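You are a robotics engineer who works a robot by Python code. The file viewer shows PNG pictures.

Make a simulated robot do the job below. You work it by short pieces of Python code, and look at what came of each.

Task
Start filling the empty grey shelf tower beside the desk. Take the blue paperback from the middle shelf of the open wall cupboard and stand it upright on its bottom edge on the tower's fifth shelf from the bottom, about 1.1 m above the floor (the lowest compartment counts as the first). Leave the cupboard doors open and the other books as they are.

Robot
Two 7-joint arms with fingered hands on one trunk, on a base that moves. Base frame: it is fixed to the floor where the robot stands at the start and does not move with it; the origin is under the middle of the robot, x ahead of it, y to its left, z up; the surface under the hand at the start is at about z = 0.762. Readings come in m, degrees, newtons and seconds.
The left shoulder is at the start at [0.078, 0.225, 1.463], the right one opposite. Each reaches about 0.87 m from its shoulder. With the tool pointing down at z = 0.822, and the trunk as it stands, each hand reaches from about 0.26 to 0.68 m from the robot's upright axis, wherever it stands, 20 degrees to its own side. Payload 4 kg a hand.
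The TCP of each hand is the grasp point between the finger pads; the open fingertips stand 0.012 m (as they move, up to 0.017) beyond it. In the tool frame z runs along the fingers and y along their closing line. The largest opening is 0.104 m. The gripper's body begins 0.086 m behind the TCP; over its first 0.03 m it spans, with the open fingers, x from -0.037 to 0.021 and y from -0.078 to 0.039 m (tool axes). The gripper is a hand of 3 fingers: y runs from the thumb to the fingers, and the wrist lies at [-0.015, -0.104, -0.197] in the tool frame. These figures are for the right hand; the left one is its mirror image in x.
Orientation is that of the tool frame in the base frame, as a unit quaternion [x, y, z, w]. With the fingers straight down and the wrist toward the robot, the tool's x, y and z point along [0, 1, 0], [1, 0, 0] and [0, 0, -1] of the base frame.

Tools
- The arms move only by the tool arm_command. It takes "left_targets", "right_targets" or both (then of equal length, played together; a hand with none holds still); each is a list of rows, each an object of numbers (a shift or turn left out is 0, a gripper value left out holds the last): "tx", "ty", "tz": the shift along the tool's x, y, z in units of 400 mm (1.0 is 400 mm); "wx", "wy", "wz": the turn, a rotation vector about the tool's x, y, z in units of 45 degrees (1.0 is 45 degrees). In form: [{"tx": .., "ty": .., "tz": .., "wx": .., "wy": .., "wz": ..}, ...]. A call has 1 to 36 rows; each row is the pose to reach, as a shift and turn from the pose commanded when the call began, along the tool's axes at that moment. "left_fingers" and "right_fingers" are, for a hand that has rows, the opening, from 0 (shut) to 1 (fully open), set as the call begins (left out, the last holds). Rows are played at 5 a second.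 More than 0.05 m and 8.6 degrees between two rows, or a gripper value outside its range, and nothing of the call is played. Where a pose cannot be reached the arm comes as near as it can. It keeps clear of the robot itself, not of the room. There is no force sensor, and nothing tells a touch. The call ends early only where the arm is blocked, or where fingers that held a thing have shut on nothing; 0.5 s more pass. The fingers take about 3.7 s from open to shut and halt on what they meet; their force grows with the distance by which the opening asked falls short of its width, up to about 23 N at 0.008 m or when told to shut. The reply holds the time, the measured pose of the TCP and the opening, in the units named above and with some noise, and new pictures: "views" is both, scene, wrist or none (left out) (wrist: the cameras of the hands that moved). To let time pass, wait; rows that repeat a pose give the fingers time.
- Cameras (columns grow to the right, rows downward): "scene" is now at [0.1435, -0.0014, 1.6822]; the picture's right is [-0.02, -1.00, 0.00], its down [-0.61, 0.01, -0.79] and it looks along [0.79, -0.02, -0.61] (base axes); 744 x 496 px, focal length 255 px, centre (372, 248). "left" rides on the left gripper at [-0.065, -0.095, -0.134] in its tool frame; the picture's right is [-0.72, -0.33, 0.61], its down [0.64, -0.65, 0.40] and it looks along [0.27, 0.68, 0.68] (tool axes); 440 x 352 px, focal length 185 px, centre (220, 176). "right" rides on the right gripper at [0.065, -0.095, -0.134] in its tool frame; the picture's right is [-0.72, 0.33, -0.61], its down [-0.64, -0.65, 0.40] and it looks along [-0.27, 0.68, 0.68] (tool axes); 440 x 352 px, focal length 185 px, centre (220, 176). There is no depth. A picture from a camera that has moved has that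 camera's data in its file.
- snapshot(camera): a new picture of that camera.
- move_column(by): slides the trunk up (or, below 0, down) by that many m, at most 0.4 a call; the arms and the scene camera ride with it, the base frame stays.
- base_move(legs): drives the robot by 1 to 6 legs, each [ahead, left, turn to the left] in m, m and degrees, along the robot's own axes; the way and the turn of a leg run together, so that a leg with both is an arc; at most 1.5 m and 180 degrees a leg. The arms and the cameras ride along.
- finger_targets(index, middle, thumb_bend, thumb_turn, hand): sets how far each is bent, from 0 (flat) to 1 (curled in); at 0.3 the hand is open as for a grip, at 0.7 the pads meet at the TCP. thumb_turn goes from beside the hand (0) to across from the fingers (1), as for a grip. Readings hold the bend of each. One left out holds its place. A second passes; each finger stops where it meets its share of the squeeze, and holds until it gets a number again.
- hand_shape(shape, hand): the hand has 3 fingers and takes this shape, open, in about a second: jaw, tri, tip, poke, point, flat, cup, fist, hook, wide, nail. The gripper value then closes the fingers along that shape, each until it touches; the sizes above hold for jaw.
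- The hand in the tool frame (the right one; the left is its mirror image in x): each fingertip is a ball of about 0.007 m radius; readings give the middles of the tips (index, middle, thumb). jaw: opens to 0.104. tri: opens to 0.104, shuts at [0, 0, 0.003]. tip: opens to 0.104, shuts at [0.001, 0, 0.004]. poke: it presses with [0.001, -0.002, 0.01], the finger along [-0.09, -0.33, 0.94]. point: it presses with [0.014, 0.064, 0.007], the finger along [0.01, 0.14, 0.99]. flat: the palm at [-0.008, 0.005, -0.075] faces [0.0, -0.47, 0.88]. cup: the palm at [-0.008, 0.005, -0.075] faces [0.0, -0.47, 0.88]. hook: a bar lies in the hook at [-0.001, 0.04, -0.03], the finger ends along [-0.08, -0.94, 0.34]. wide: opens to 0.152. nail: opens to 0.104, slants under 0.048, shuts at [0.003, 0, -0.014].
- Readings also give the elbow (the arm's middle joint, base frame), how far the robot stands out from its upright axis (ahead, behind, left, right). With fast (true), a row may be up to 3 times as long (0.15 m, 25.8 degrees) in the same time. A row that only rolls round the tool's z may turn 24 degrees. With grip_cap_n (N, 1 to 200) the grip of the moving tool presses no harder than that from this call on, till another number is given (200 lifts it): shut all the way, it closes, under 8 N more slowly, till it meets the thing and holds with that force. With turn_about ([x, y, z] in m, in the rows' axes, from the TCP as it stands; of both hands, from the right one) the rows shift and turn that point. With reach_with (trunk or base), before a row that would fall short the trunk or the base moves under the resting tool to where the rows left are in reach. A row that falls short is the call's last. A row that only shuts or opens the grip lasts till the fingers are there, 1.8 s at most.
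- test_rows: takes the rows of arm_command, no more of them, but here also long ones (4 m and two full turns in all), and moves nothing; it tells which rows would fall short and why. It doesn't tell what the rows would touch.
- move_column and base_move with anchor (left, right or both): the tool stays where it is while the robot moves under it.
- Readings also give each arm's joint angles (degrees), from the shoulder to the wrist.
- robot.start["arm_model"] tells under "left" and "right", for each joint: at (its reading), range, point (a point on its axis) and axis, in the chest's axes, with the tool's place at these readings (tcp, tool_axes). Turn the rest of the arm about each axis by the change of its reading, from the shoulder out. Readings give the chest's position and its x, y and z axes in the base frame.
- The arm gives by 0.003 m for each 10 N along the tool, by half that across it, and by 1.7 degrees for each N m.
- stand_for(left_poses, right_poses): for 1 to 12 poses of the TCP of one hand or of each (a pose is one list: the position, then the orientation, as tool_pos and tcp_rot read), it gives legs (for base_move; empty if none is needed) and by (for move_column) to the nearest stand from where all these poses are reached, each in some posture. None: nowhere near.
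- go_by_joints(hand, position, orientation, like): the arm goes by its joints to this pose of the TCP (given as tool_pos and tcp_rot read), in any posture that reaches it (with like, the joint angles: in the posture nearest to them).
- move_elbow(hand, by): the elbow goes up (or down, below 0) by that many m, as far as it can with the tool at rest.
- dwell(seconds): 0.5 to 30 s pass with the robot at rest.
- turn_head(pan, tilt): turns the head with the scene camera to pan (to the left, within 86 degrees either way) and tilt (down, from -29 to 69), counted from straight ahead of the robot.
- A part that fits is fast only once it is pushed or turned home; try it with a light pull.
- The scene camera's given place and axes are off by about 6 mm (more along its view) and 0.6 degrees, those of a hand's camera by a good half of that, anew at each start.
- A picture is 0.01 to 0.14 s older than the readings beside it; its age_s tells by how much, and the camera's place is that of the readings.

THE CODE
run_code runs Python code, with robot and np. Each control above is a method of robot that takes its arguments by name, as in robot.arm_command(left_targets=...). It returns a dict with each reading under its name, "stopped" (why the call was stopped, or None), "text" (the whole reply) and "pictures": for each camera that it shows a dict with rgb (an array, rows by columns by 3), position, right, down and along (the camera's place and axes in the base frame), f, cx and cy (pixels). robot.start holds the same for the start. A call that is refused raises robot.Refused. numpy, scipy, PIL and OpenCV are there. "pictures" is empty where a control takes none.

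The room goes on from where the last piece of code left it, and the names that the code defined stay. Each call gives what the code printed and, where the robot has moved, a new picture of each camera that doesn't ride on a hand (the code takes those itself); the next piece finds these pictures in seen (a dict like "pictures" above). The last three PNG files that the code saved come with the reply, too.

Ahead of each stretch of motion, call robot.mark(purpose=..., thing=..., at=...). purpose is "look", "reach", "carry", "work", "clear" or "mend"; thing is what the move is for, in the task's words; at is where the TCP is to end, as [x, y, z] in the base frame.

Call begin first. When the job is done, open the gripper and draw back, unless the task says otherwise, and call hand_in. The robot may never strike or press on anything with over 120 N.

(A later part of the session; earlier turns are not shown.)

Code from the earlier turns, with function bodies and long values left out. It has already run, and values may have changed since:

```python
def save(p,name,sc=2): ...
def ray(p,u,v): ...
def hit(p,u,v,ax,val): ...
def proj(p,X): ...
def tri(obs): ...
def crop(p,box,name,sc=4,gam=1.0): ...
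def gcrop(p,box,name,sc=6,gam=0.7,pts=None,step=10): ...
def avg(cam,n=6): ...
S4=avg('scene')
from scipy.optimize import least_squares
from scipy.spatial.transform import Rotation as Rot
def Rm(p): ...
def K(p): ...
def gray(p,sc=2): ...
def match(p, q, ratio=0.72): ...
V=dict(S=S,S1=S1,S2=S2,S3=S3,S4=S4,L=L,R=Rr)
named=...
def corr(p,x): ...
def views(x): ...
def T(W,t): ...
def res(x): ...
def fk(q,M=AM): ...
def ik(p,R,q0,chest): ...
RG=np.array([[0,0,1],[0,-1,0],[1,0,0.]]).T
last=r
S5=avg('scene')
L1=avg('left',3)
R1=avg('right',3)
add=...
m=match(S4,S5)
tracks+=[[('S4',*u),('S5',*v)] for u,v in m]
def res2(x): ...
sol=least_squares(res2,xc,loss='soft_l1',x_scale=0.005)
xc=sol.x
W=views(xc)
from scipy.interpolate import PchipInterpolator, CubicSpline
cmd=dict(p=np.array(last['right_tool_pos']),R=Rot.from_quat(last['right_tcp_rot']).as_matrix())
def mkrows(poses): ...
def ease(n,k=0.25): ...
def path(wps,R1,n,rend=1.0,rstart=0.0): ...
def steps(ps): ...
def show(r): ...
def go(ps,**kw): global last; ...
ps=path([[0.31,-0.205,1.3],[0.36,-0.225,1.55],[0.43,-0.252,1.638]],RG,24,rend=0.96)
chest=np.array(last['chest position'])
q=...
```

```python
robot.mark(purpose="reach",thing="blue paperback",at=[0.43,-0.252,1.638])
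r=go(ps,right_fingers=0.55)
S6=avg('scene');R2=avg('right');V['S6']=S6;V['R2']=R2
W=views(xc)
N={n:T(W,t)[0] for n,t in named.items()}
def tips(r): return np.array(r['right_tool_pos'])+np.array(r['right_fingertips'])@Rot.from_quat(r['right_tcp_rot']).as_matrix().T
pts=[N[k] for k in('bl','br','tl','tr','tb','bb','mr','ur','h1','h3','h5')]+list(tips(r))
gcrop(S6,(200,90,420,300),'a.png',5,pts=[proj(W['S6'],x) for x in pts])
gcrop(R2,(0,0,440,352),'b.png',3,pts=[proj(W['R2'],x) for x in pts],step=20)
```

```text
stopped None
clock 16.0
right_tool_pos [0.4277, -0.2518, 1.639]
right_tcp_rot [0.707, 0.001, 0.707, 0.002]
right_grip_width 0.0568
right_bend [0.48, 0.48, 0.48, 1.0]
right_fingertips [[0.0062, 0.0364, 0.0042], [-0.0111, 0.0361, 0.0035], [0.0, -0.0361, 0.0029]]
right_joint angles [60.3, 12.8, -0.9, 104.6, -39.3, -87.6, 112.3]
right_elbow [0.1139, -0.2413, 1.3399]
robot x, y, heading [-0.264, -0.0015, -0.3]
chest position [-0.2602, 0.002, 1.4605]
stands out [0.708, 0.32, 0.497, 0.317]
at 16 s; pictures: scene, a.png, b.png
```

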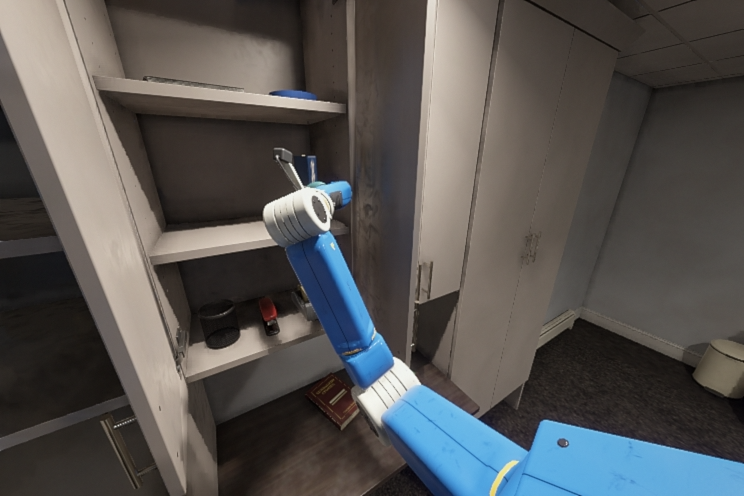

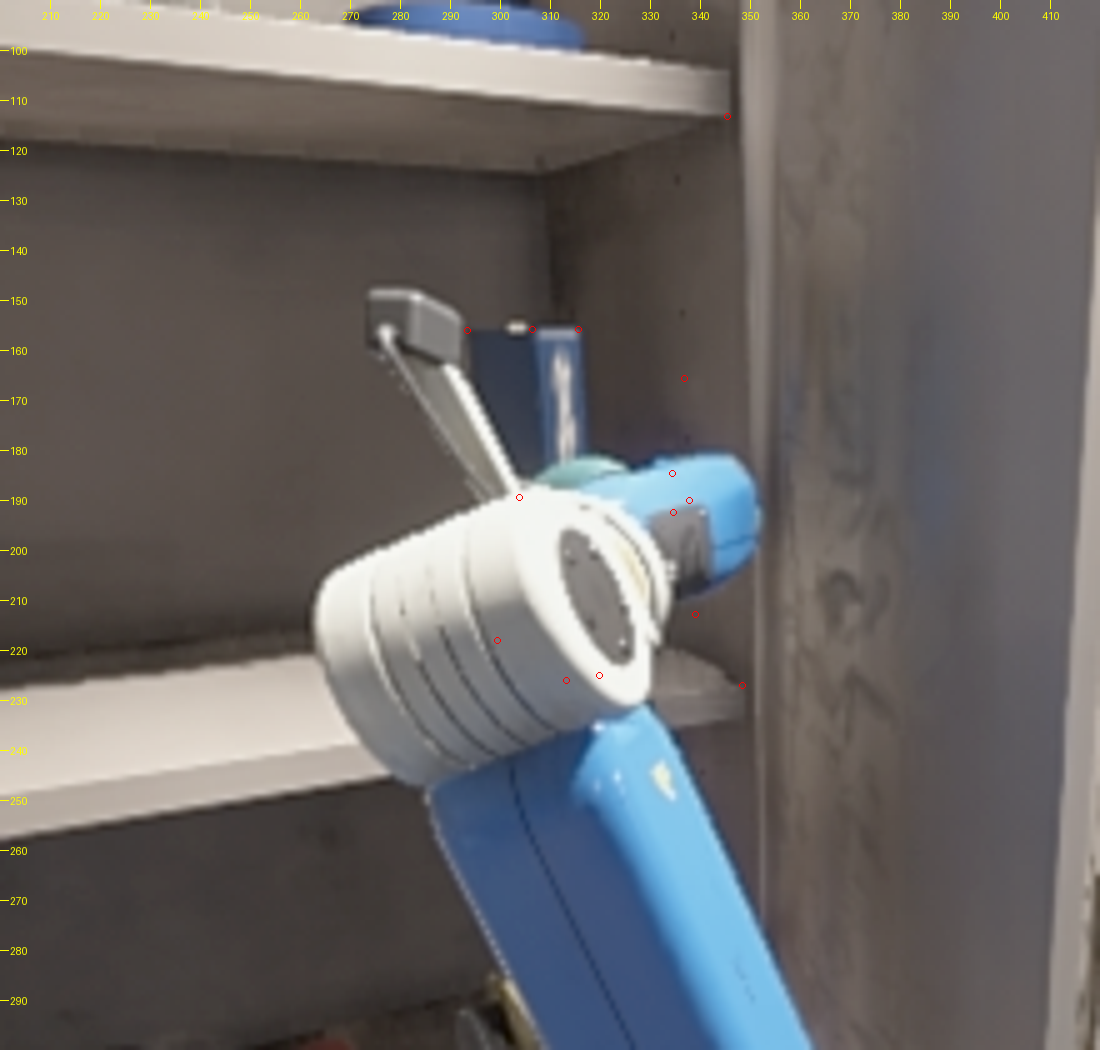

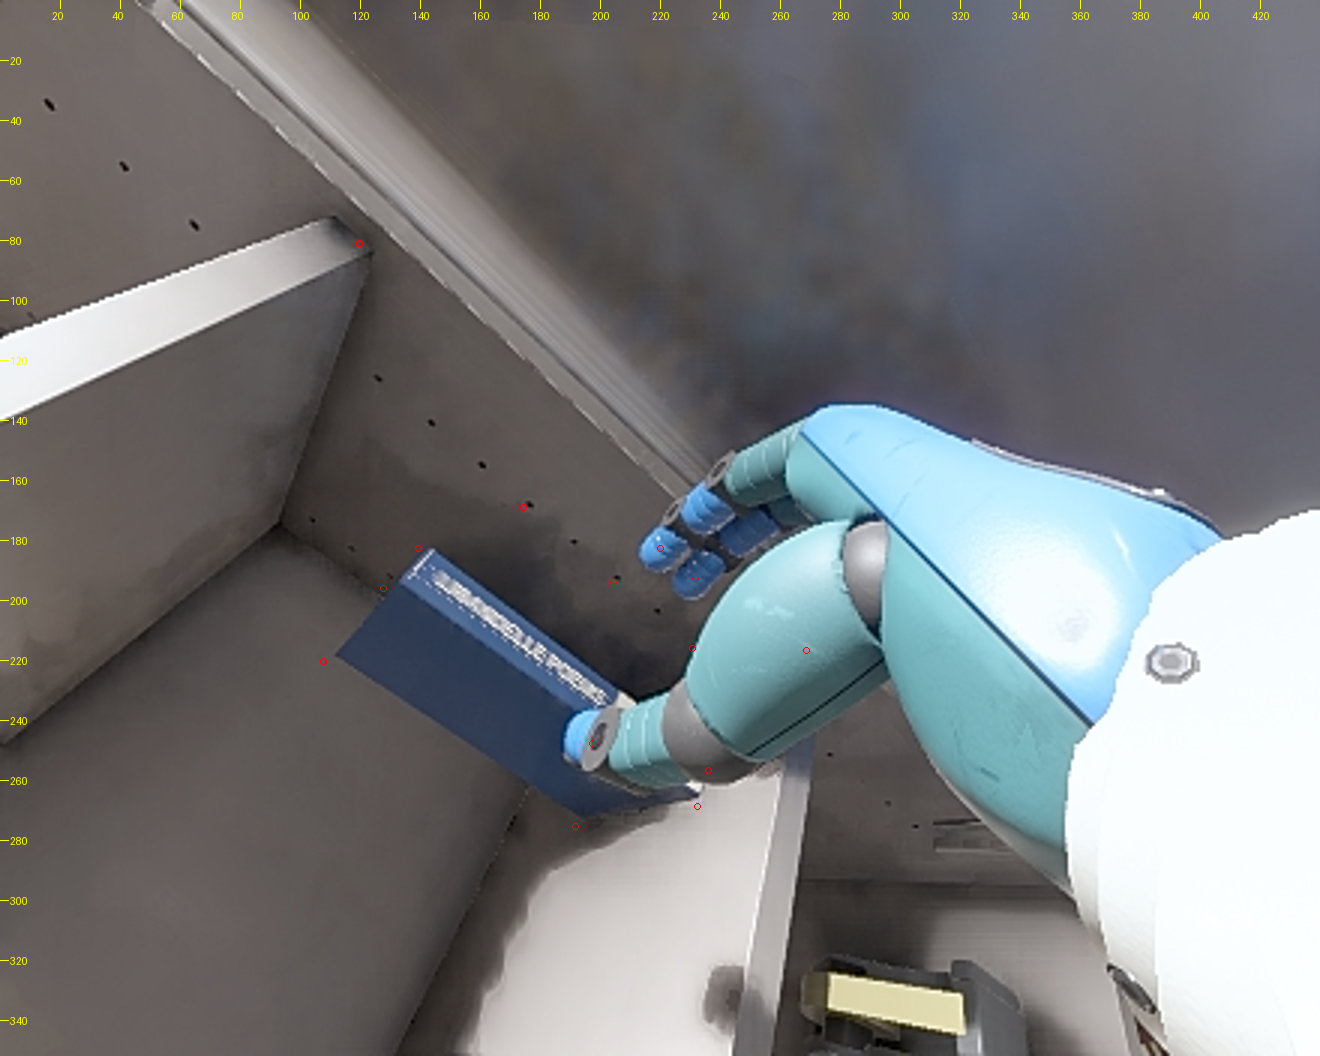

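```python
gcrop(R2,(100,115,260,285),'a.png',8,0.8)
```

```text
at 16 s; pictures: a.png
```

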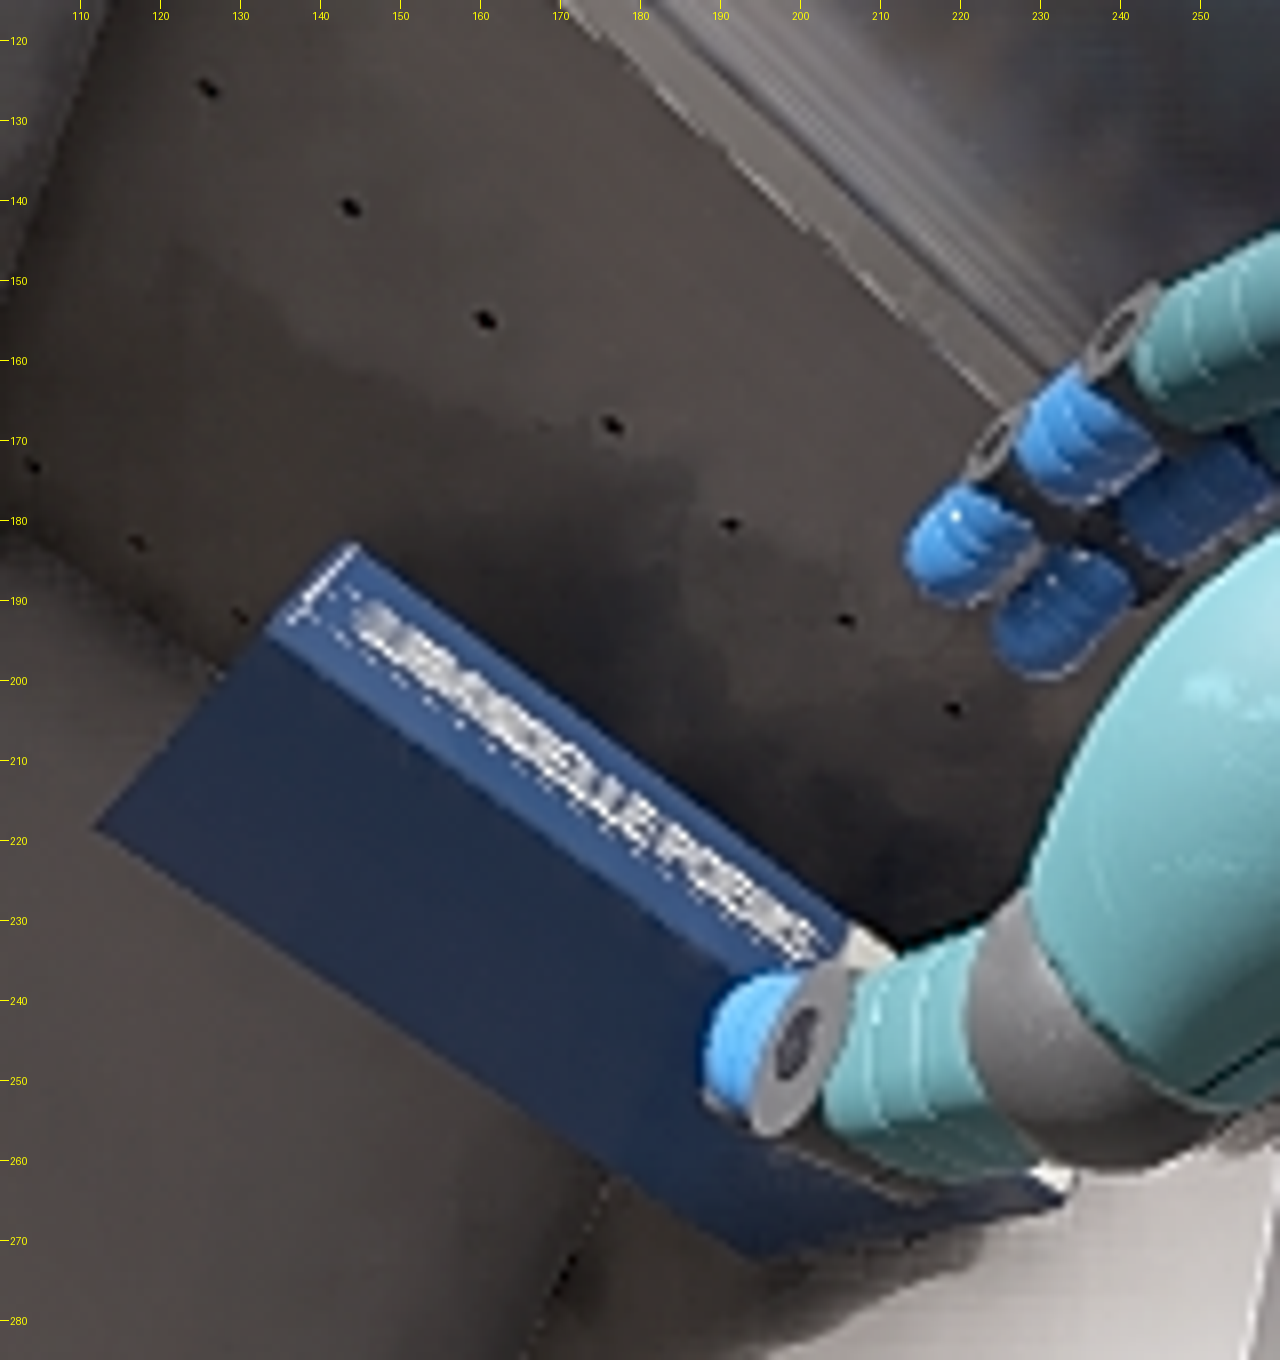

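```python
add=dict(bl=(233.3,265.6),tl=(133,194),tr=(144,182.5),tb=(111.3,218.2),bb=(194.5,272.7),h1=(176.5,168.1),h2=(191.3,180.5),h3=(205.8,192.5),h4=(219.1,203.6),ur=(124.3,84.5))
for k,v in add.items(): named[k].append(('R2',*v))
named['h0']=[('S4',396.6,151.6),('R2',160.7,154.9)]
named['hm1']=[('S5',335.6,140.5),('R2',143.8,140.9)]
named['hm2']=[('S5',334.5,127),('R2',126,126)]
named['ubr']=[('S5',308.5,125.8),('R2',93.3,174),('S4',345,114.5)]
tp=tips(last)
known=[('R2',tp[0],(219.8,183.8)),('R2',tp[1],(230.5,193.3))]
def res3(x):
    r=list(res2(x));W=views(x)
    for k,X,uv in known: r+=list((proj(W[k],X)-uv)/0.8)
    r.append((T(W,named['hm2'])[0][2]-T(W,named['h4'])[0][2]-0.192)/0.0005)
    return np.array(r)
sol=least_squares(res3,xc,loss='soft_l1',x_scale=0.005);xc=sol.x
print(xc.reshape(3,6),np.median(np.abs(sol.fun)),sol.fun[-5:])
W=views(xc)
for n,t in named.items(): 
    X,e=T(W,t);N[n]=X;print(n,X,np.abs(e).max().round(2))
```

```text
[[ 0.0046  0.0056 -0.0004  0.0087  0.0131 -0.0008]
 [-0.0007  0.0006 -0.0024 -0.0015 -0.0059 -0.0016]
 [-0.0008 -0.0006 -0.0061 -0.0034 -0.0023 -0.0013]] 0.19061945635337452 [ 1.6282 -1.6248  2.3549 -1.4402 -1.3716]
bl [ 0.5215 -0.2613  1.5297] 0.22
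br [ 0.52   -0.2794  1.5301] 0.19
tl [ 0.5189 -0.2568  1.7071] 0.57
tr [ 0.5233 -0.2814  1.7072] 0.6
tb [ 0.6326 -0.2551  1.7066] 0.5
bb [ 0.629  -0.2548  1.5306] 0.53
logo [ 0.5201 -0.2702  1.5438] 0.21
h1 [ 0.5322 -0.3416  1.6832] 0.42
h2 [ 0.5353 -0.3442  1.6513] 0.31
h3 [ 0.5333 -0.3426  1.6191] 0.37
h4 [ 0.5356 -0.3447  1.5867] 0.26
h5 [ 0.5346 -0.3435  1.5545] 0.34
mr [ 0.4709 -0.3415  1.5277] 0.64
ml [0.4731 0.076  1.524 ] 0.77
mbl [0.7294 0.0762 1.5297] 0.47
rdoor [ 0.2216 -0.355   1.2312] 3.06
Al [0.2998 0.4979 1.6182] 0.59
Bl [0.3004 0.4986 1.3673] 0.15
Cl [0.3005 0.4941 1.1154] 1.14
cbl [0.4554 0.074  1.241 ] 0.08
ur [ 0.4713 -0.3415  1.8009] 0.37
ubl [0.7199 0.0737 1.7958] 0.19
Ar [0.3034 0.1155 1.6178] 0.1
Br [0.3043 0.1157 1.366 ] 0.05
Cr [0.304  0.1144 1.1088] 0.33
ldoor [0.2187 0.065  1.2229] 0.19
dbl [0.7357 0.0924 0.7632] 0.89
wallc [ 0.1213  0.5436 -0.0029] 0.04
h0 [ 0.5163 -0.3294  1.715 ] 0.07
hm1 [ 0.5328 -0.3422  1.7471] 0.45
hm2 [ 0.529 -0.339  1.778] 0.23
ubr [ 0.7499 -0.3449  1.8008] 0.56
at 16 s; pictures: none, as the robot has not moved
```

```python
robot.mark(purpose="reach",thing="blue paperback",at=[0.567,-0.269,1.638])
ps=path([[0.49,-0.2675,1.638],[0.52,-0.2692,1.638],[0.569,-0.2692,1.638]],RG,10)
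print(steps(ps))
r=go(ps)
S7=avg('scene');R3=avg('right');V['S7']=S7;V['R3']=R3;W=views(xc)
pts=[N[k] for k in('bl','br','tl','tr','tb','bb','mr','ur','h1','hm1','hm2','ubr')]+list(tips(r))
gcrop(S7,(230,120,380,270),'a.png',6,pts=[proj(W['S7'],x) for x in pts])
gcrop(R3,(0,0,440,352),'b.png',3,pts=[proj(W['R3'],x) for x in pts],step=20)
```

```text
(np.float64(0.018689275612818572), np.float64(1.2738859595465101e-15))
stopped None
clock 18.4
right_tool_pos [0.5681, -0.2701, 1.6395]
right_tcp_rot [0.707, 0.001, 0.707, 0.002]
right_grip_width 0.0568
right_bend [0.48, 0.48, 0.48, 1.0]
right_fingertips [[0.0062, 0.0364, 0.0042], [-0.0111, 0.0361, 0.0035], [0.0, -0.0361, 0.0029]]
right_joint angles [72.8, 15.1, 1.3, 67.5, -40.4, -67.4, 127.1]
right_elbow [0.141, -0.2307, 1.4102]
robot x, y, heading [-0.264, -0.0015, -0.3]
chest position [-0.2598, 0.0022, 1.4602]
stands out [0.848, 0.32, 0.497, 0.334]
at 18 s; pictures: scene, a.png, b.png
```

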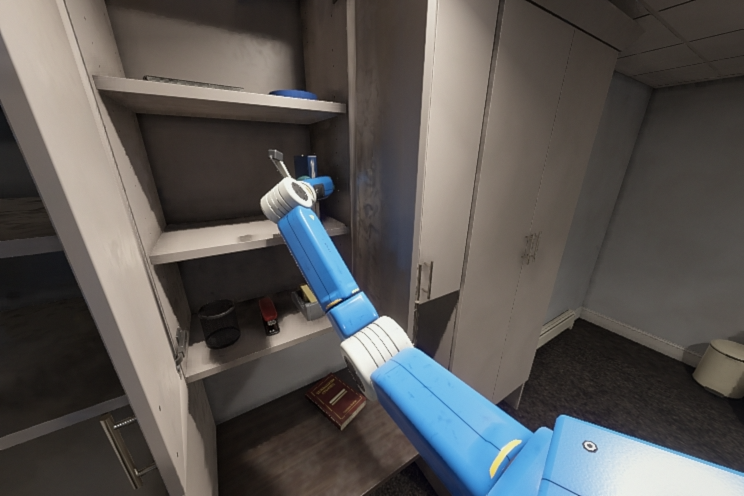

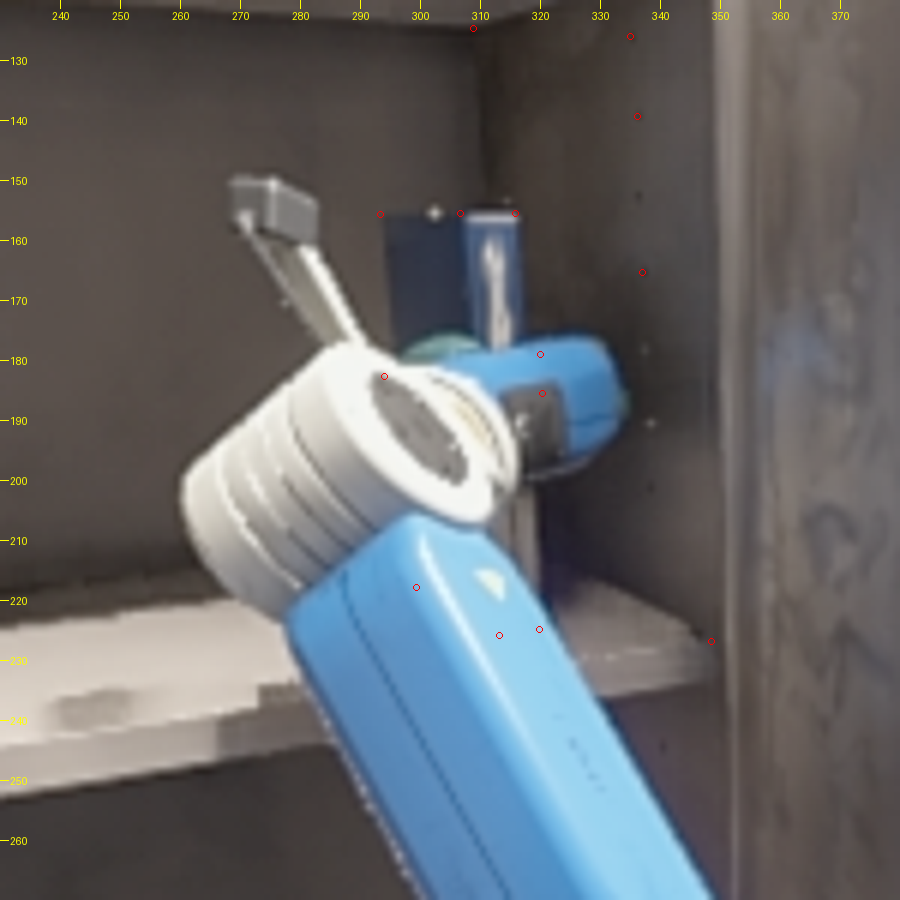

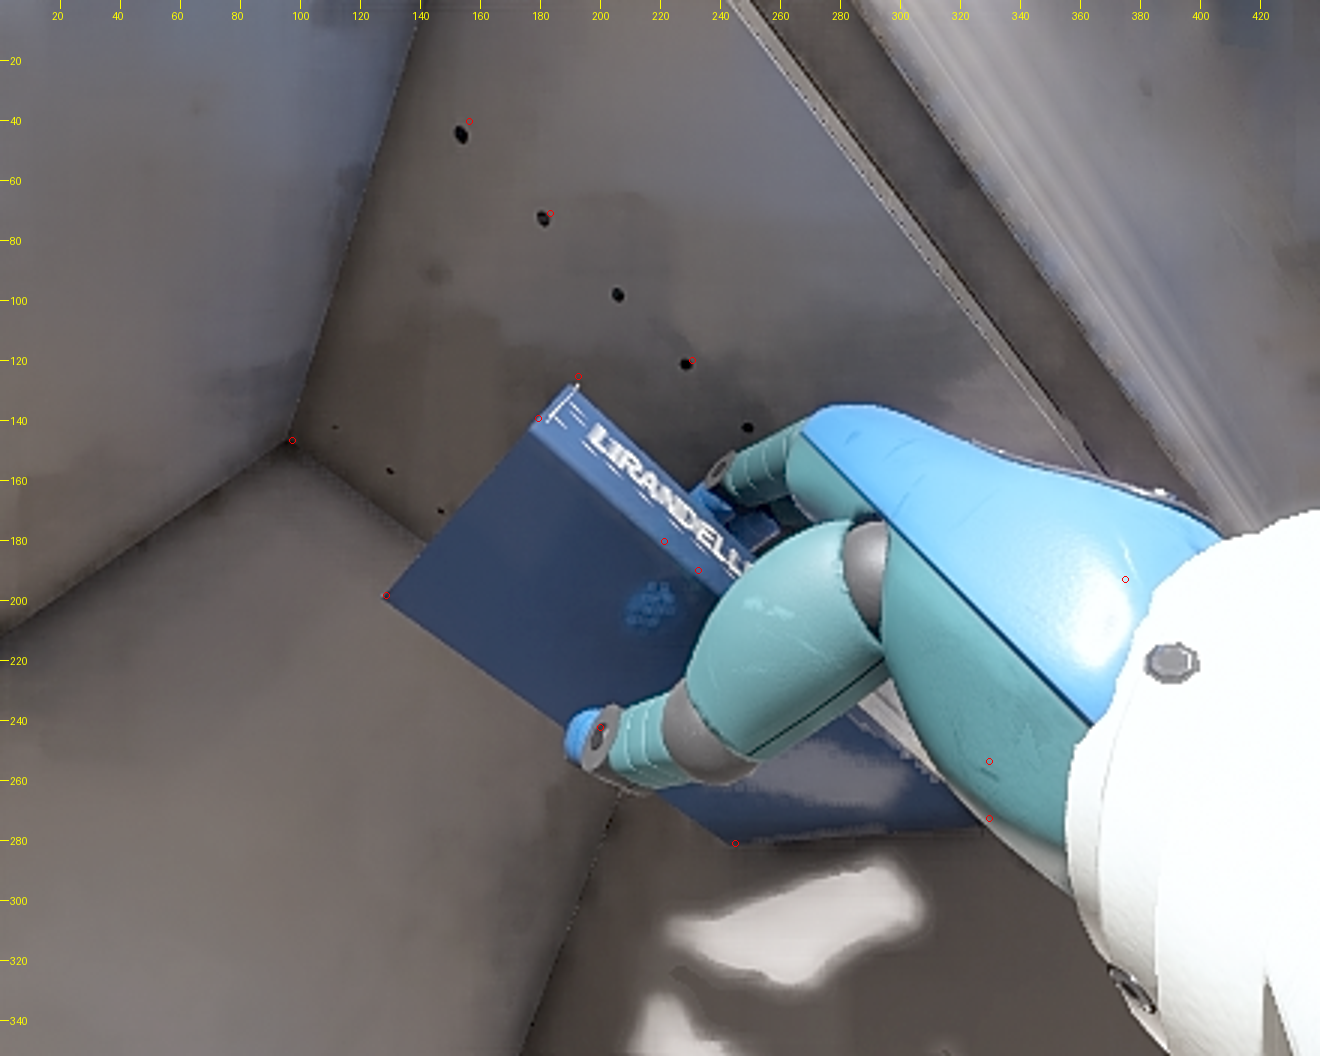

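```python
add=dict(tl=(176,142.5),tr=(191,127.3),tb=(127,199),bb=(243.5,282),h1=(228.6,121.4),h2=(249.3,142.6),h0=(206,98.4),hm1=(181.1,72.8),hm2=(153.7,44.8),ubr=(95.8,146.5))
for k,v in add.items(): named[k].append(('R3',*v))
named['g1']=[('R2',104.3,173.3),('R3',111.8,142.4)];named['g2']=[('R2',117.2,182.9),('R3',130,157)];named['g3']=[('R2',130,192),('R3',146.9,170.4)]
for k in list(add)+['g1','g2','g3']:
    t=[o for o in named[k] if o[0][0]=='R'];print(k,'raw',T(V,t)[0],np.abs(T(V,t)[1]).max().round(2),'corr',T(W,t)[0])
sol=least_squares(res3,xc,loss='soft_l1',x_scale=0.005);xc=sol.x
print(xc.reshape(3,6),np.median(np.abs(sol.fun)),sol.fun[-5:])
W=views(xc)
for n,t in named.items(): 
    X,e=T(W,t);N[n]=X
    if n in add or n in('bl','br','logo'):print(n,X,np.abs(e).max().round(2))
```

```text
tl raw [ 0.5338 -0.268   1.705 ] 0.37 corr [ 0.529  -0.2624  1.7074]
tr raw [ 0.5322 -0.2896  1.7044] 0.36 corr [ 0.5278 -0.284   1.7069]
tb raw [ 0.6545 -0.2662  1.7052] 0.14 corr [ 0.6458 -0.259   1.7075]
bb raw [ 0.6429 -0.2631  1.5216] 0.96 corr [ 0.639  -0.2577  1.5242]
h1 raw [ 0.5421 -0.3523  1.6808] 0.14 corr [ 0.5383 -0.3466  1.6833]
h2 raw [ 0.5417 -0.3519  1.6481] 0.43 corr [ 0.5379 -0.3463  1.6508]
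h0 raw [ 0.5424 -0.3524  1.7136] 0.01 corr [ 0.5385 -0.3467  1.716 ]
hm1 raw [ 0.5418 -0.3515  1.7465] 0.21 corr [ 0.538  -0.3459  1.7488]
hm2 raw [ 0.5415 -0.3511  1.7792] 0.48 corr [ 0.5378 -0.3455  1.7813]
ubr raw [ 0.7635 -0.3558  1.8024] 0.98 corr [ 0.7571 -0.3485  1.8039]
g1 raw [ 0.7137 -0.3502  1.7791] 0.77 corr [ 0.7077 -0.343   1.7808]
g2 raw [ 0.719  -0.3528  1.7468] 0.21 corr [ 0.7124 -0.3453  1.7487]
g3 raw [ 0.7232 -0.3554  1.7136] 0.05 corr [ 0.7163 -0.3478  1.7159]
[[ 0.0045  0.0055 -0.0003  0.0087  0.0129 -0.001 ]
 [-0.0008  0.0007 -0.0024 -0.0016 -0.0061 -0.0015]
 [ 0.0011 -0.002  -0.0063 -0.0077 -0.0075 -0.0018]] 0.18975461536308558 [ 0.6676 -1.1003  1.4164 -0.9493 -0.0295]
bl [ 0.5206 -0.2607  1.5301] 0.26
br [ 0.5204 -0.2793  1.5301] 0.16
tl [ 0.5219 -0.258   1.7072] 0.94
tr [ 0.5241 -0.2817  1.7072] 0.73
tb [ 0.6331 -0.2548  1.7068] 0.87
bb [ 0.6299 -0.2545  1.5304] 0.75
logo [ 0.5204 -0.2701  1.5438] 0.18
h1 [ 0.5345 -0.3429  1.6832] 0.57
h2 [ 0.5356 -0.3442  1.6512] 0.36
h0 [ 0.5356 -0.3438  1.7156] 0.38
hm1 [ 0.5347 -0.3431  1.7474] 0.48
hm2 [ 0.5334 -0.3413  1.779 ] 0.8
ubr [ 0.7459 -0.3423  1.8007] 1.05
at 18 s; pictures: none, as the robot has not moved
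```

```python
r=go([(cmd['p'],cmd['R'])],right_fingers=0.0)
grasp=r
S8=avg('scene');R4=avg('right');V['S8']=S8;V['R4']=R4;W=views(xc)
pts=[N[k] for k in('bl','br','tl','tr','tb','bb','h1','hm1','hm2','ubr')]+list(tips(r))
gcrop(S8,(230,120,380,270),'a.png',6,pts=[proj(W['S8'],x) for x in pts])
gcrop(R4,(0,0,440,352),'b.png',3,pts=[proj(W['R4'],x) for x in pts],step=20)
```

```text
stopped None
clock 20.6
right_tool_pos [0.5684, -0.2706, 1.6399]
right_tcp_rot [0.707, 0.001, 0.707, 0.002]
right_grip_width 0.0158
right_bend [0.65, 0.65, 0.62, 1.0]
right_fingertips [[0.0062, 0.0136, 0.0041], [-0.0106, 0.014, 0.0047], [0.001, -0.0167, 0.0026]]
right_joint angles [72.8, 15.1, 1.3, 67.4, -40.4, -67.4, 127.1]
right_elbow [0.141, -0.2307, 1.4102]
robot x, y, heading [-0.264, -0.0015, -0.3]
chest position [-0.2597, 0.0018, 1.4602]
stands out [0.848, 0.32, 0.496, 0.32]
at 21 s; pictures: scene, a.png, b.png
```

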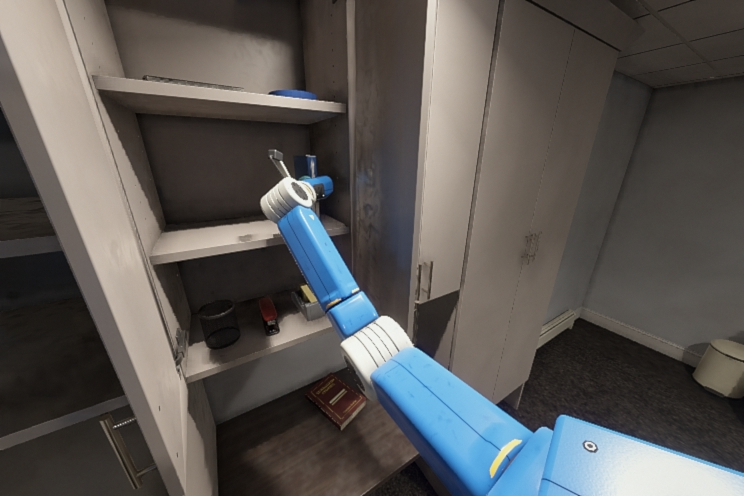

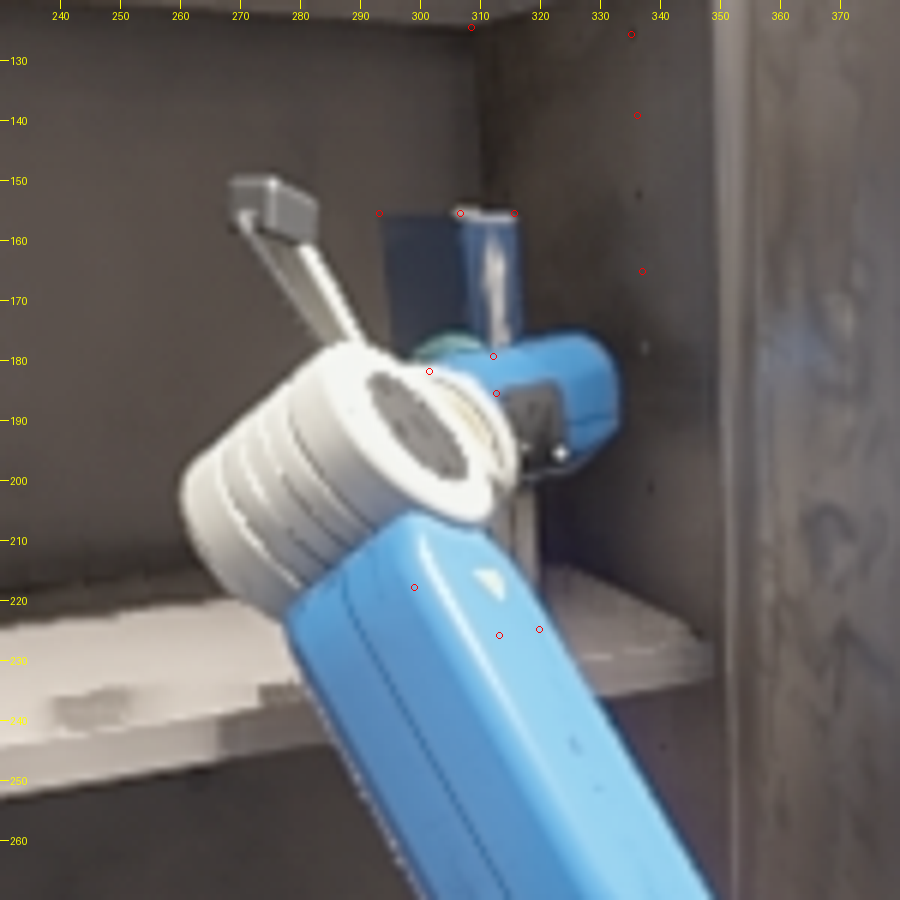

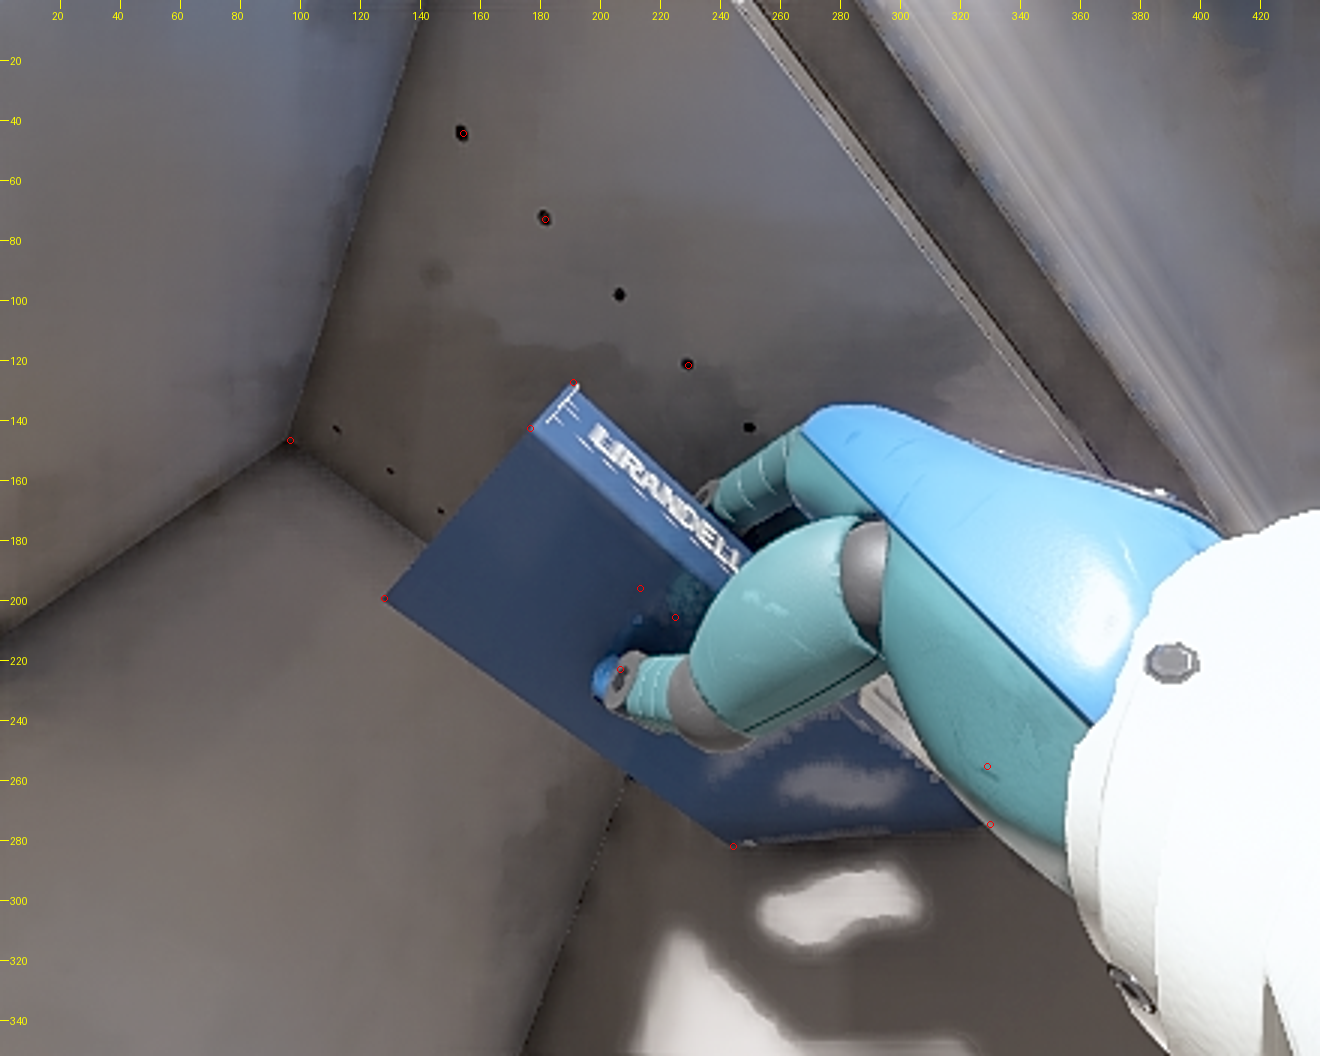

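```python
robot.mark(purpose="carry",thing="blue paperback",at=[0.216,-0.25,1.245])
ps=path([[0.568,-0.269,1.652],[0.555,-0.266,1.66]],RG,5)
r=go(ps)
R5=avg('right');V['R5']=R5;W=views(xc)
gcrop(R5,(0,0,440,352),'b.png',3,pts=[(176,142.5),(191,127.3),(127,199),(243.5,282)],step=20)
ps=path([[0.49,-0.255,1.665],[0.38,-0.238,1.66],[0.335,-0.232,1.56],[0.275,-0.238,1.36],[0.216,-0.25,1.245]],RG,24)
print(steps(ps))
chest=np.array(last['chest position']);q=np.array(last['right_joint angles'])
for p,R in ps[1::2]:
    q,e=ik(p,R,q,chest);pts=fk(q)[2]+chest;print(p,q.round(0),round(e,1),'el',pts[3],'wr',pts[5])
print(robot.test_rows(right_targets=mkrows(ps))['text'])
```

```text
stopped None
clock 22.7
right_tool_pos [0.5554, -0.2678, 1.6611]
right_tcp_rot [0.708, 0.001, 0.706, 0.001]
right_grip_width 0.0155
right_bend [0.65, 0.65, 0.62, 1.0]
right_fingertips [[0.0049, 0.0142, 0.0039], [-0.0106, 0.014, 0.0047], [0.0002, -0.0173, 0.003]]
right_joint angles [73.9, 15.9, 0.7, 70.4, -38.4, -70.8, 124.5]
right_elbow [0.1422, -0.2336, 1.417]
robot x, y, heading [-0.264, -0.0015, -0.3]
chest position [-0.2602, 0.0008, 1.4603]
stands out [0.833, 0.32, 0.496, 0.317]
(np.float64(0.041747079435419325), np.float64(0.0))
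[ 0.5436 -0.264   1.6614] [ 73.  16.   1.  73. -39. -72. 124.] 0.0 el [ 0.142  -0.2325  1.4092] wr [ 0.3464 -0.1595  1.6463]
[ 0.5094 -0.2582  1.6644] [ 70.  15.   0.  83. -38. -78. 120.] 0.0 el [ 0.1377 -0.2337  1.3916] wr [ 0.3122 -0.1537  1.6494]
[ 0.4488 -0.2484  1.6644] [ 65.  14.  -1.  98. -39. -86. 114.] 0.0 el [ 0.1296 -0.2339  1.3659] wr [ 0.2515 -0.1439  1.6493]
[ 0.3822 -0.2383  1.6603] [ 62.  13.  -2. 112. -40. -96. 108.] 0.0 el [ 0.1218 -0.232   1.3458] wr [ 0.1849 -0.1338  1.6452]
[ 0.3502 -0.2333  1.609 ] [ 53.  11.  -6. 122. -43. -97. 109.] 0.0 el [ 0.0956 -0.2379  1.2972] wr [ 0.1529 -0.1288  1.5939]
[ 0.3267 -0.2321  1.5358] [ 39.  11. -12. 129. -47. -95. 114.] 0.0 el [ 0.0451 -0.2529  1.2371] wr [ 0.1294 -0.1276  1.5208]
[ 0.3077 -0.2335  1.4686] [ 27.  13. -17. 133. -51. -91. 122.] 0.0 el [-0.0142 -0.2713  1.1937] wr [ 0.1105 -0.129   1.4536]
[ 0.2892 -0.2361  1.4013] [ 15.  15. -23. 134. -55. -86. 132.] 0.0 el [-0.0793 -0.2918  1.1665] wr [ 0.0919 -0.1316  1.3863]
[ 0.2653 -0.2395  1.3368] [  4.  18. -27. 134. -61. -81. 143.] 0.0 el [-0.1428 -0.3116  1.1555] wr [ 0.068  -0.135   1.3217]
[ 0.2393 -0.2447  1.2852] [ -5.  21. -31. 132. -67. -79. 154.] 0.0 el [-0.193  -0.3277  1.1568] wr [ 0.0421 -0.1403  1.2702]
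[ 0.222  -0.2486  1.255 ] [ -9.  23. -33. 131. -70. -77. 160.] 0.0 el [-0.2205 -0.3364  1.1611] wr [ 0.0247 -0.1442  1.2399]
[ 0.216 -0.25   1.245] [-10.  24. -33. 130. -71. -77. 162.] 0.0 el [-0.229  -0.3389  1.163 ] wr [ 0.0187 -0.1455  1.2299]
every row is in reach
right fingertips at the last pose, as now bent (base frame): [[0.22, -0.265, 1.251], [0.22, -0.265, 1.235], [0.219, -0.234, 1.246]]
at 23 s; pictures: scene, b.png
```

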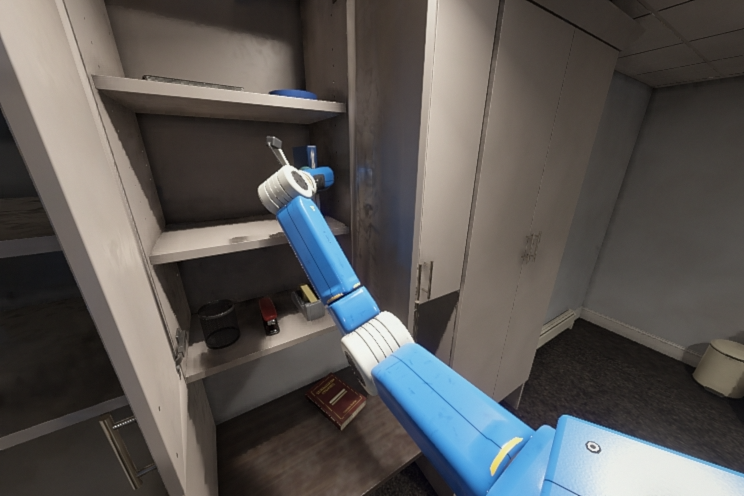

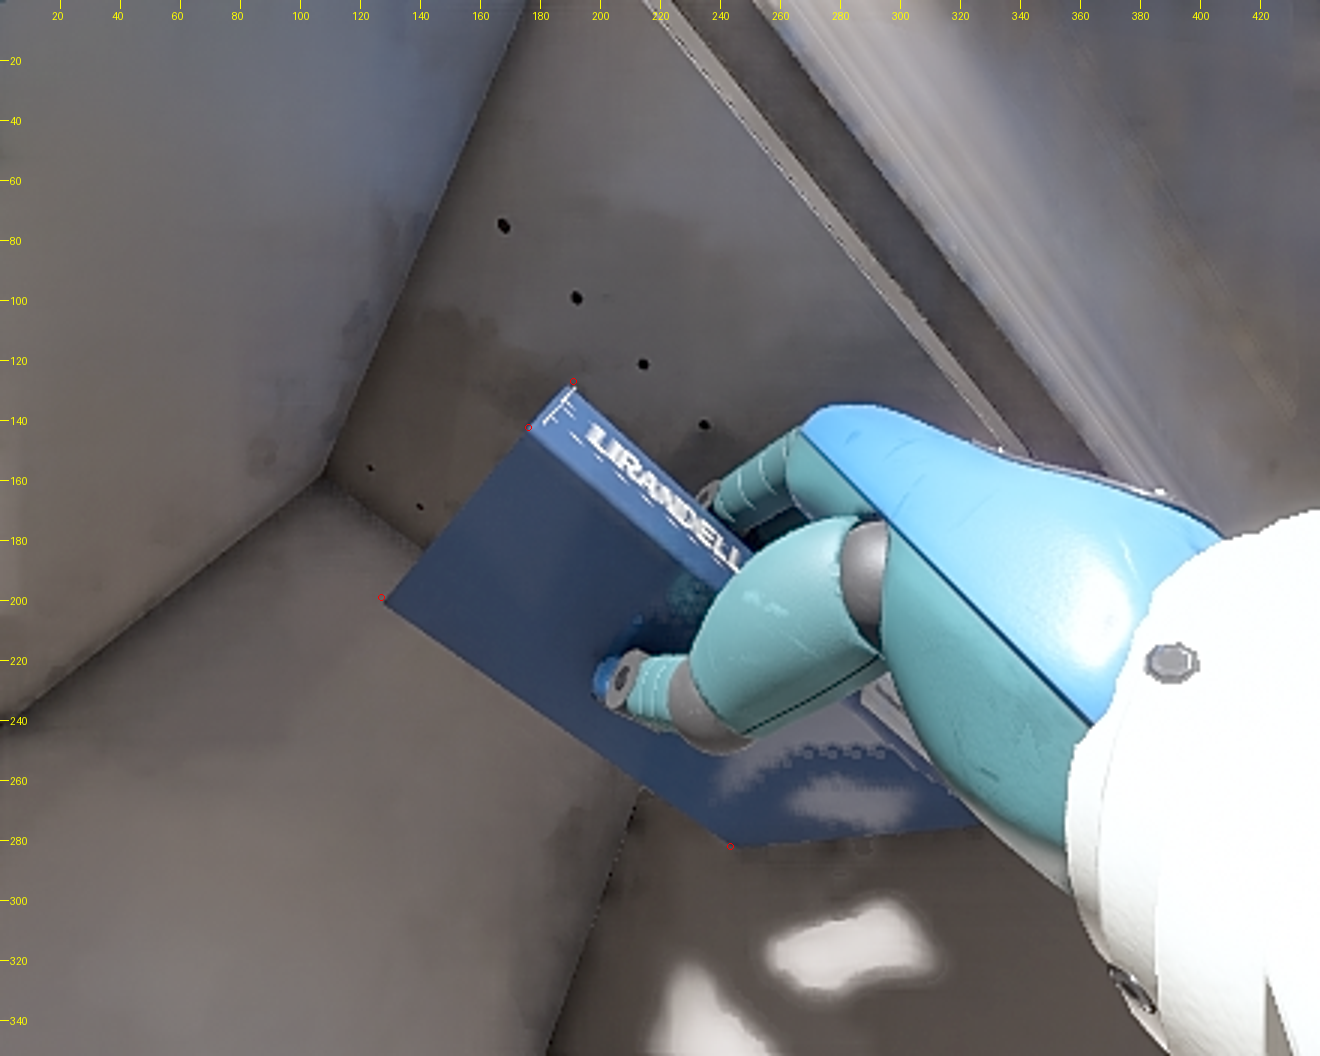

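```python
off=np.array([-0.264+0.38,-0.35,0])
more=[(np.array(p)+off,RG) for p in([0.12,0.17,1.245],[0.16,0.21,1.245],[0.25,0.228,1.245],[0.39,0.23,1.24],[0.39,0.23,1.21])]
for p,R in more:
    q,e=ik(p,R,q,chest);pts=fk(q)[2]+chest;print(p,q.round(0),round(e,1),'el',pts[3]-off,'wr',pts[5]-off)
print(robot.test_rows(right_targets=mkrows(ps+more))['text'])
```

```text
[ 0.236 -0.18   1.245] [ -4.  14. -40. 123. -77. -81. 159.] 0.0 el [-0.3063  0.0655  1.1454] wr [-0.0773  0.2745  1.2299]
[ 0.276 -0.14   1.245] [  4.   8. -40. 113. -78. -82. 159.] 0.0 el [-0.2624  0.102   1.1438] wr [-0.0373  0.3145  1.2299]
[ 0.366 -0.122  1.245] [ 17.   3. -34.  96. -74. -79. 162.] 0.0 el [-0.1876  0.1304  1.1617] wr [0.0527 0.3325 1.2299]
[ 0.506 -0.12   1.24 ] [ 36. -12.  -5.  61. -90. -58. 172.] 1.7 el [-0.1078  0.2174  1.2208] wr [0.1917 0.3337 1.227 ]
[ 0.506 -0.12   1.21 ] [ 34. -12.  -5.  61. -90. -56. 172.] 12.1 el [-0.1155  0.2171  1.215 ] wr [0.1857 0.3291 1.2101]
right hand would fall short: row 29 (row 29: joint 7 at its end (1 is at the shoulder); short by 0.027 m and 0.0 degrees; another posture of the arm reaches the last pose; with reach_with the robot looks for a place from which the rows are in reach)
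right fingertips at the last pose, as now bent (base frame): [[0.51, -0.135, 1.216], [0.51, -0.135, 1.2], [0.509, -0.104, 1.211]]
at 23 s; pictures: scene
```

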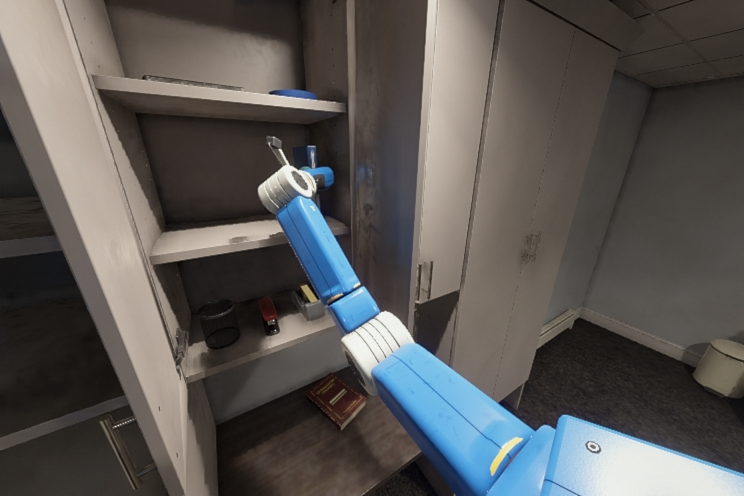

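```python
ps=path([[0.49,-0.255,1.665],[0.385,-0.228,1.658],[0.31,-0.195,1.59],[0.24,-0.15,1.495]],RG,16)
print(steps(ps))
off=np.array([-0.264+0.41,-0.37,0.25])
more=[(np.array(p)+off,RG) for p in([0.16,0.23,1.245],[0.25,0.235,1.245],[0.40,0.24,1.24],[0.40,0.24,1.205])]
q=np.array(last['right_joint angles'])
for p,R in ps[1::2]+more:
    q,e=ik(p,R,q,chest);pts=fk(q)[2]+chest;print(p,q.round(0),round(e,1),'el',pts[3],'wr',pts[5])
print(robot.test_rows(right_targets=mkrows(ps+more))['text'])
```

```text
(np.float64(0.036774947092589834), np.float64(0.0))
[ 0.5382 -0.2636  1.662 ] [ 72.  16.   1.  75. -39. -73. 123.] 0.0 el [ 0.1414 -0.233   1.4062] wr [ 0.341  -0.1591  1.647 ]
[ 0.4882 -0.2546  1.665 ] [ 68.  15.   0.  88. -38. -81. 118.] 0.0 el [ 0.1349 -0.2339  1.3818] wr [ 0.291  -0.1501  1.6499]
[ 0.4201 -0.2386  1.6619] [ 64.  13.  -2. 104. -40. -91. 111.] 0.0 el [ 0.126  -0.2304  1.356 ] wr [ 0.2228 -0.1341  1.6469]
[ 0.3624 -0.2197  1.6478] [ 60.  11.  -5. 116. -43. -99. 108.] 0.0 el [ 0.1166 -0.2236  1.3341] wr [ 0.1651 -0.1151  1.6327]
[ 0.316  -0.1982  1.5969] [  52.    9.  -13.  127.  -49. -103.  108.] 0.0 el [ 0.0904 -0.2222  1.2887] wr [ 0.1187 -0.0936  1.5818]
[ 0.2753 -0.175   1.5481] [  44.    8.  -23.  134.  -57. -107.  110.] 0.0 el [ 0.0602 -0.2229  1.2506] wr [ 0.0781 -0.0705  1.533 ]
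[ 0.2482 -0.1564  1.5087] [  38.    8.  -31.  137.  -63. -109.  114.] 0.0 el [ 0.0333 -0.2264  1.2244] wr [ 0.051  -0.0519  1.4936]
[ 0.24  -0.15   1.495] [  36.    8.  -35.  138.  -65. -109.  116.] 0.0 el [ 0.0236 -0.2281  1.2162] wr [ 0.0427 -0.0455  1.4799]
[ 0.306 -0.14   1.495] [  39.    7.  -29.  126.  -60. -103.  123.] 0.0 el [ 0.0382 -0.2231  1.2288] wr [ 0.1087 -0.0355  1.4799]
[ 0.396 -0.135  1.495] [ 45.   7. -24. 108. -54. -94. 131.] 0.0 el [ 0.0641 -0.2164  1.255 ] wr [ 0.1987 -0.0305  1.4799]
[ 0.546 -0.13   1.49 ] [ 61.   6. -19.  70. -50. -78. 148.] 0.0 el [ 0.114  -0.1918  1.3317] wr [ 0.3487 -0.0255  1.4749]
[ 0.546 -0.13   1.455] [ 58.   6. -20.  70. -52. -77. 152.] 0.0 el [ 0.1055 -0.1945  1.3152] wr [ 0.3487 -0.0255  1.4399]
every row is in reach
right fingertips at the last pose, as now bent (base frame): [[0.55, -0.145, 1.461], [0.55, -0.145, 1.445], [0.549, -0.114, 1.456]]
at 23 s; pictures: scene
```

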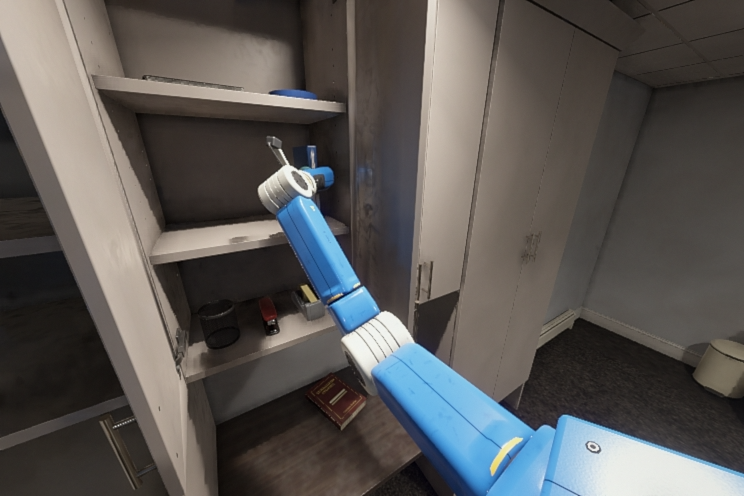

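```python
robot.mark(purpose="carry",thing="blue paperback",at=[0.24,-0.15,1.495])
r=go(ps)
robot.mark(purpose="look",thing="grey shelf tower",at=r['right_tool_pos'])
r2=robot.turn_head(pan=0,tilt=28)
R6=avg('right',3)
gcrop(R6,(0,0,440,352),'b.png',2,pts=[(176,142.5),(191,127.3),(127,199),(243.5,282)],step=20)
```

```text
stopped None
clock 26.7
right_tool_pos [0.2386, -0.1515, 1.496]
right_tcp_rot [0.708, 0.001, 0.706, 0.001]
right_grip_width 0.0154
right_bend [0.65, 0.65, 0.62, 1.0]
right_fingertips [[0.0049, 0.0142, 0.0039], [-0.0106, 0.014, 0.0047], [0.0002, -0.0173, 0.003]]
right_joint angles [35.6, 7.1, -34.1, 138.5, -65.5, -108.7, 114.7]
right_elbow [0.0204, -0.2246, 1.2149]
robot x, y, heading [-0.2641, -0.0015, -0.3]
chest position [-0.2604, 0.0012, 1.4602]
stands out [0.517, 0.32, 0.497, 0.304]
at 28 s; pictures: scene, b.png
```

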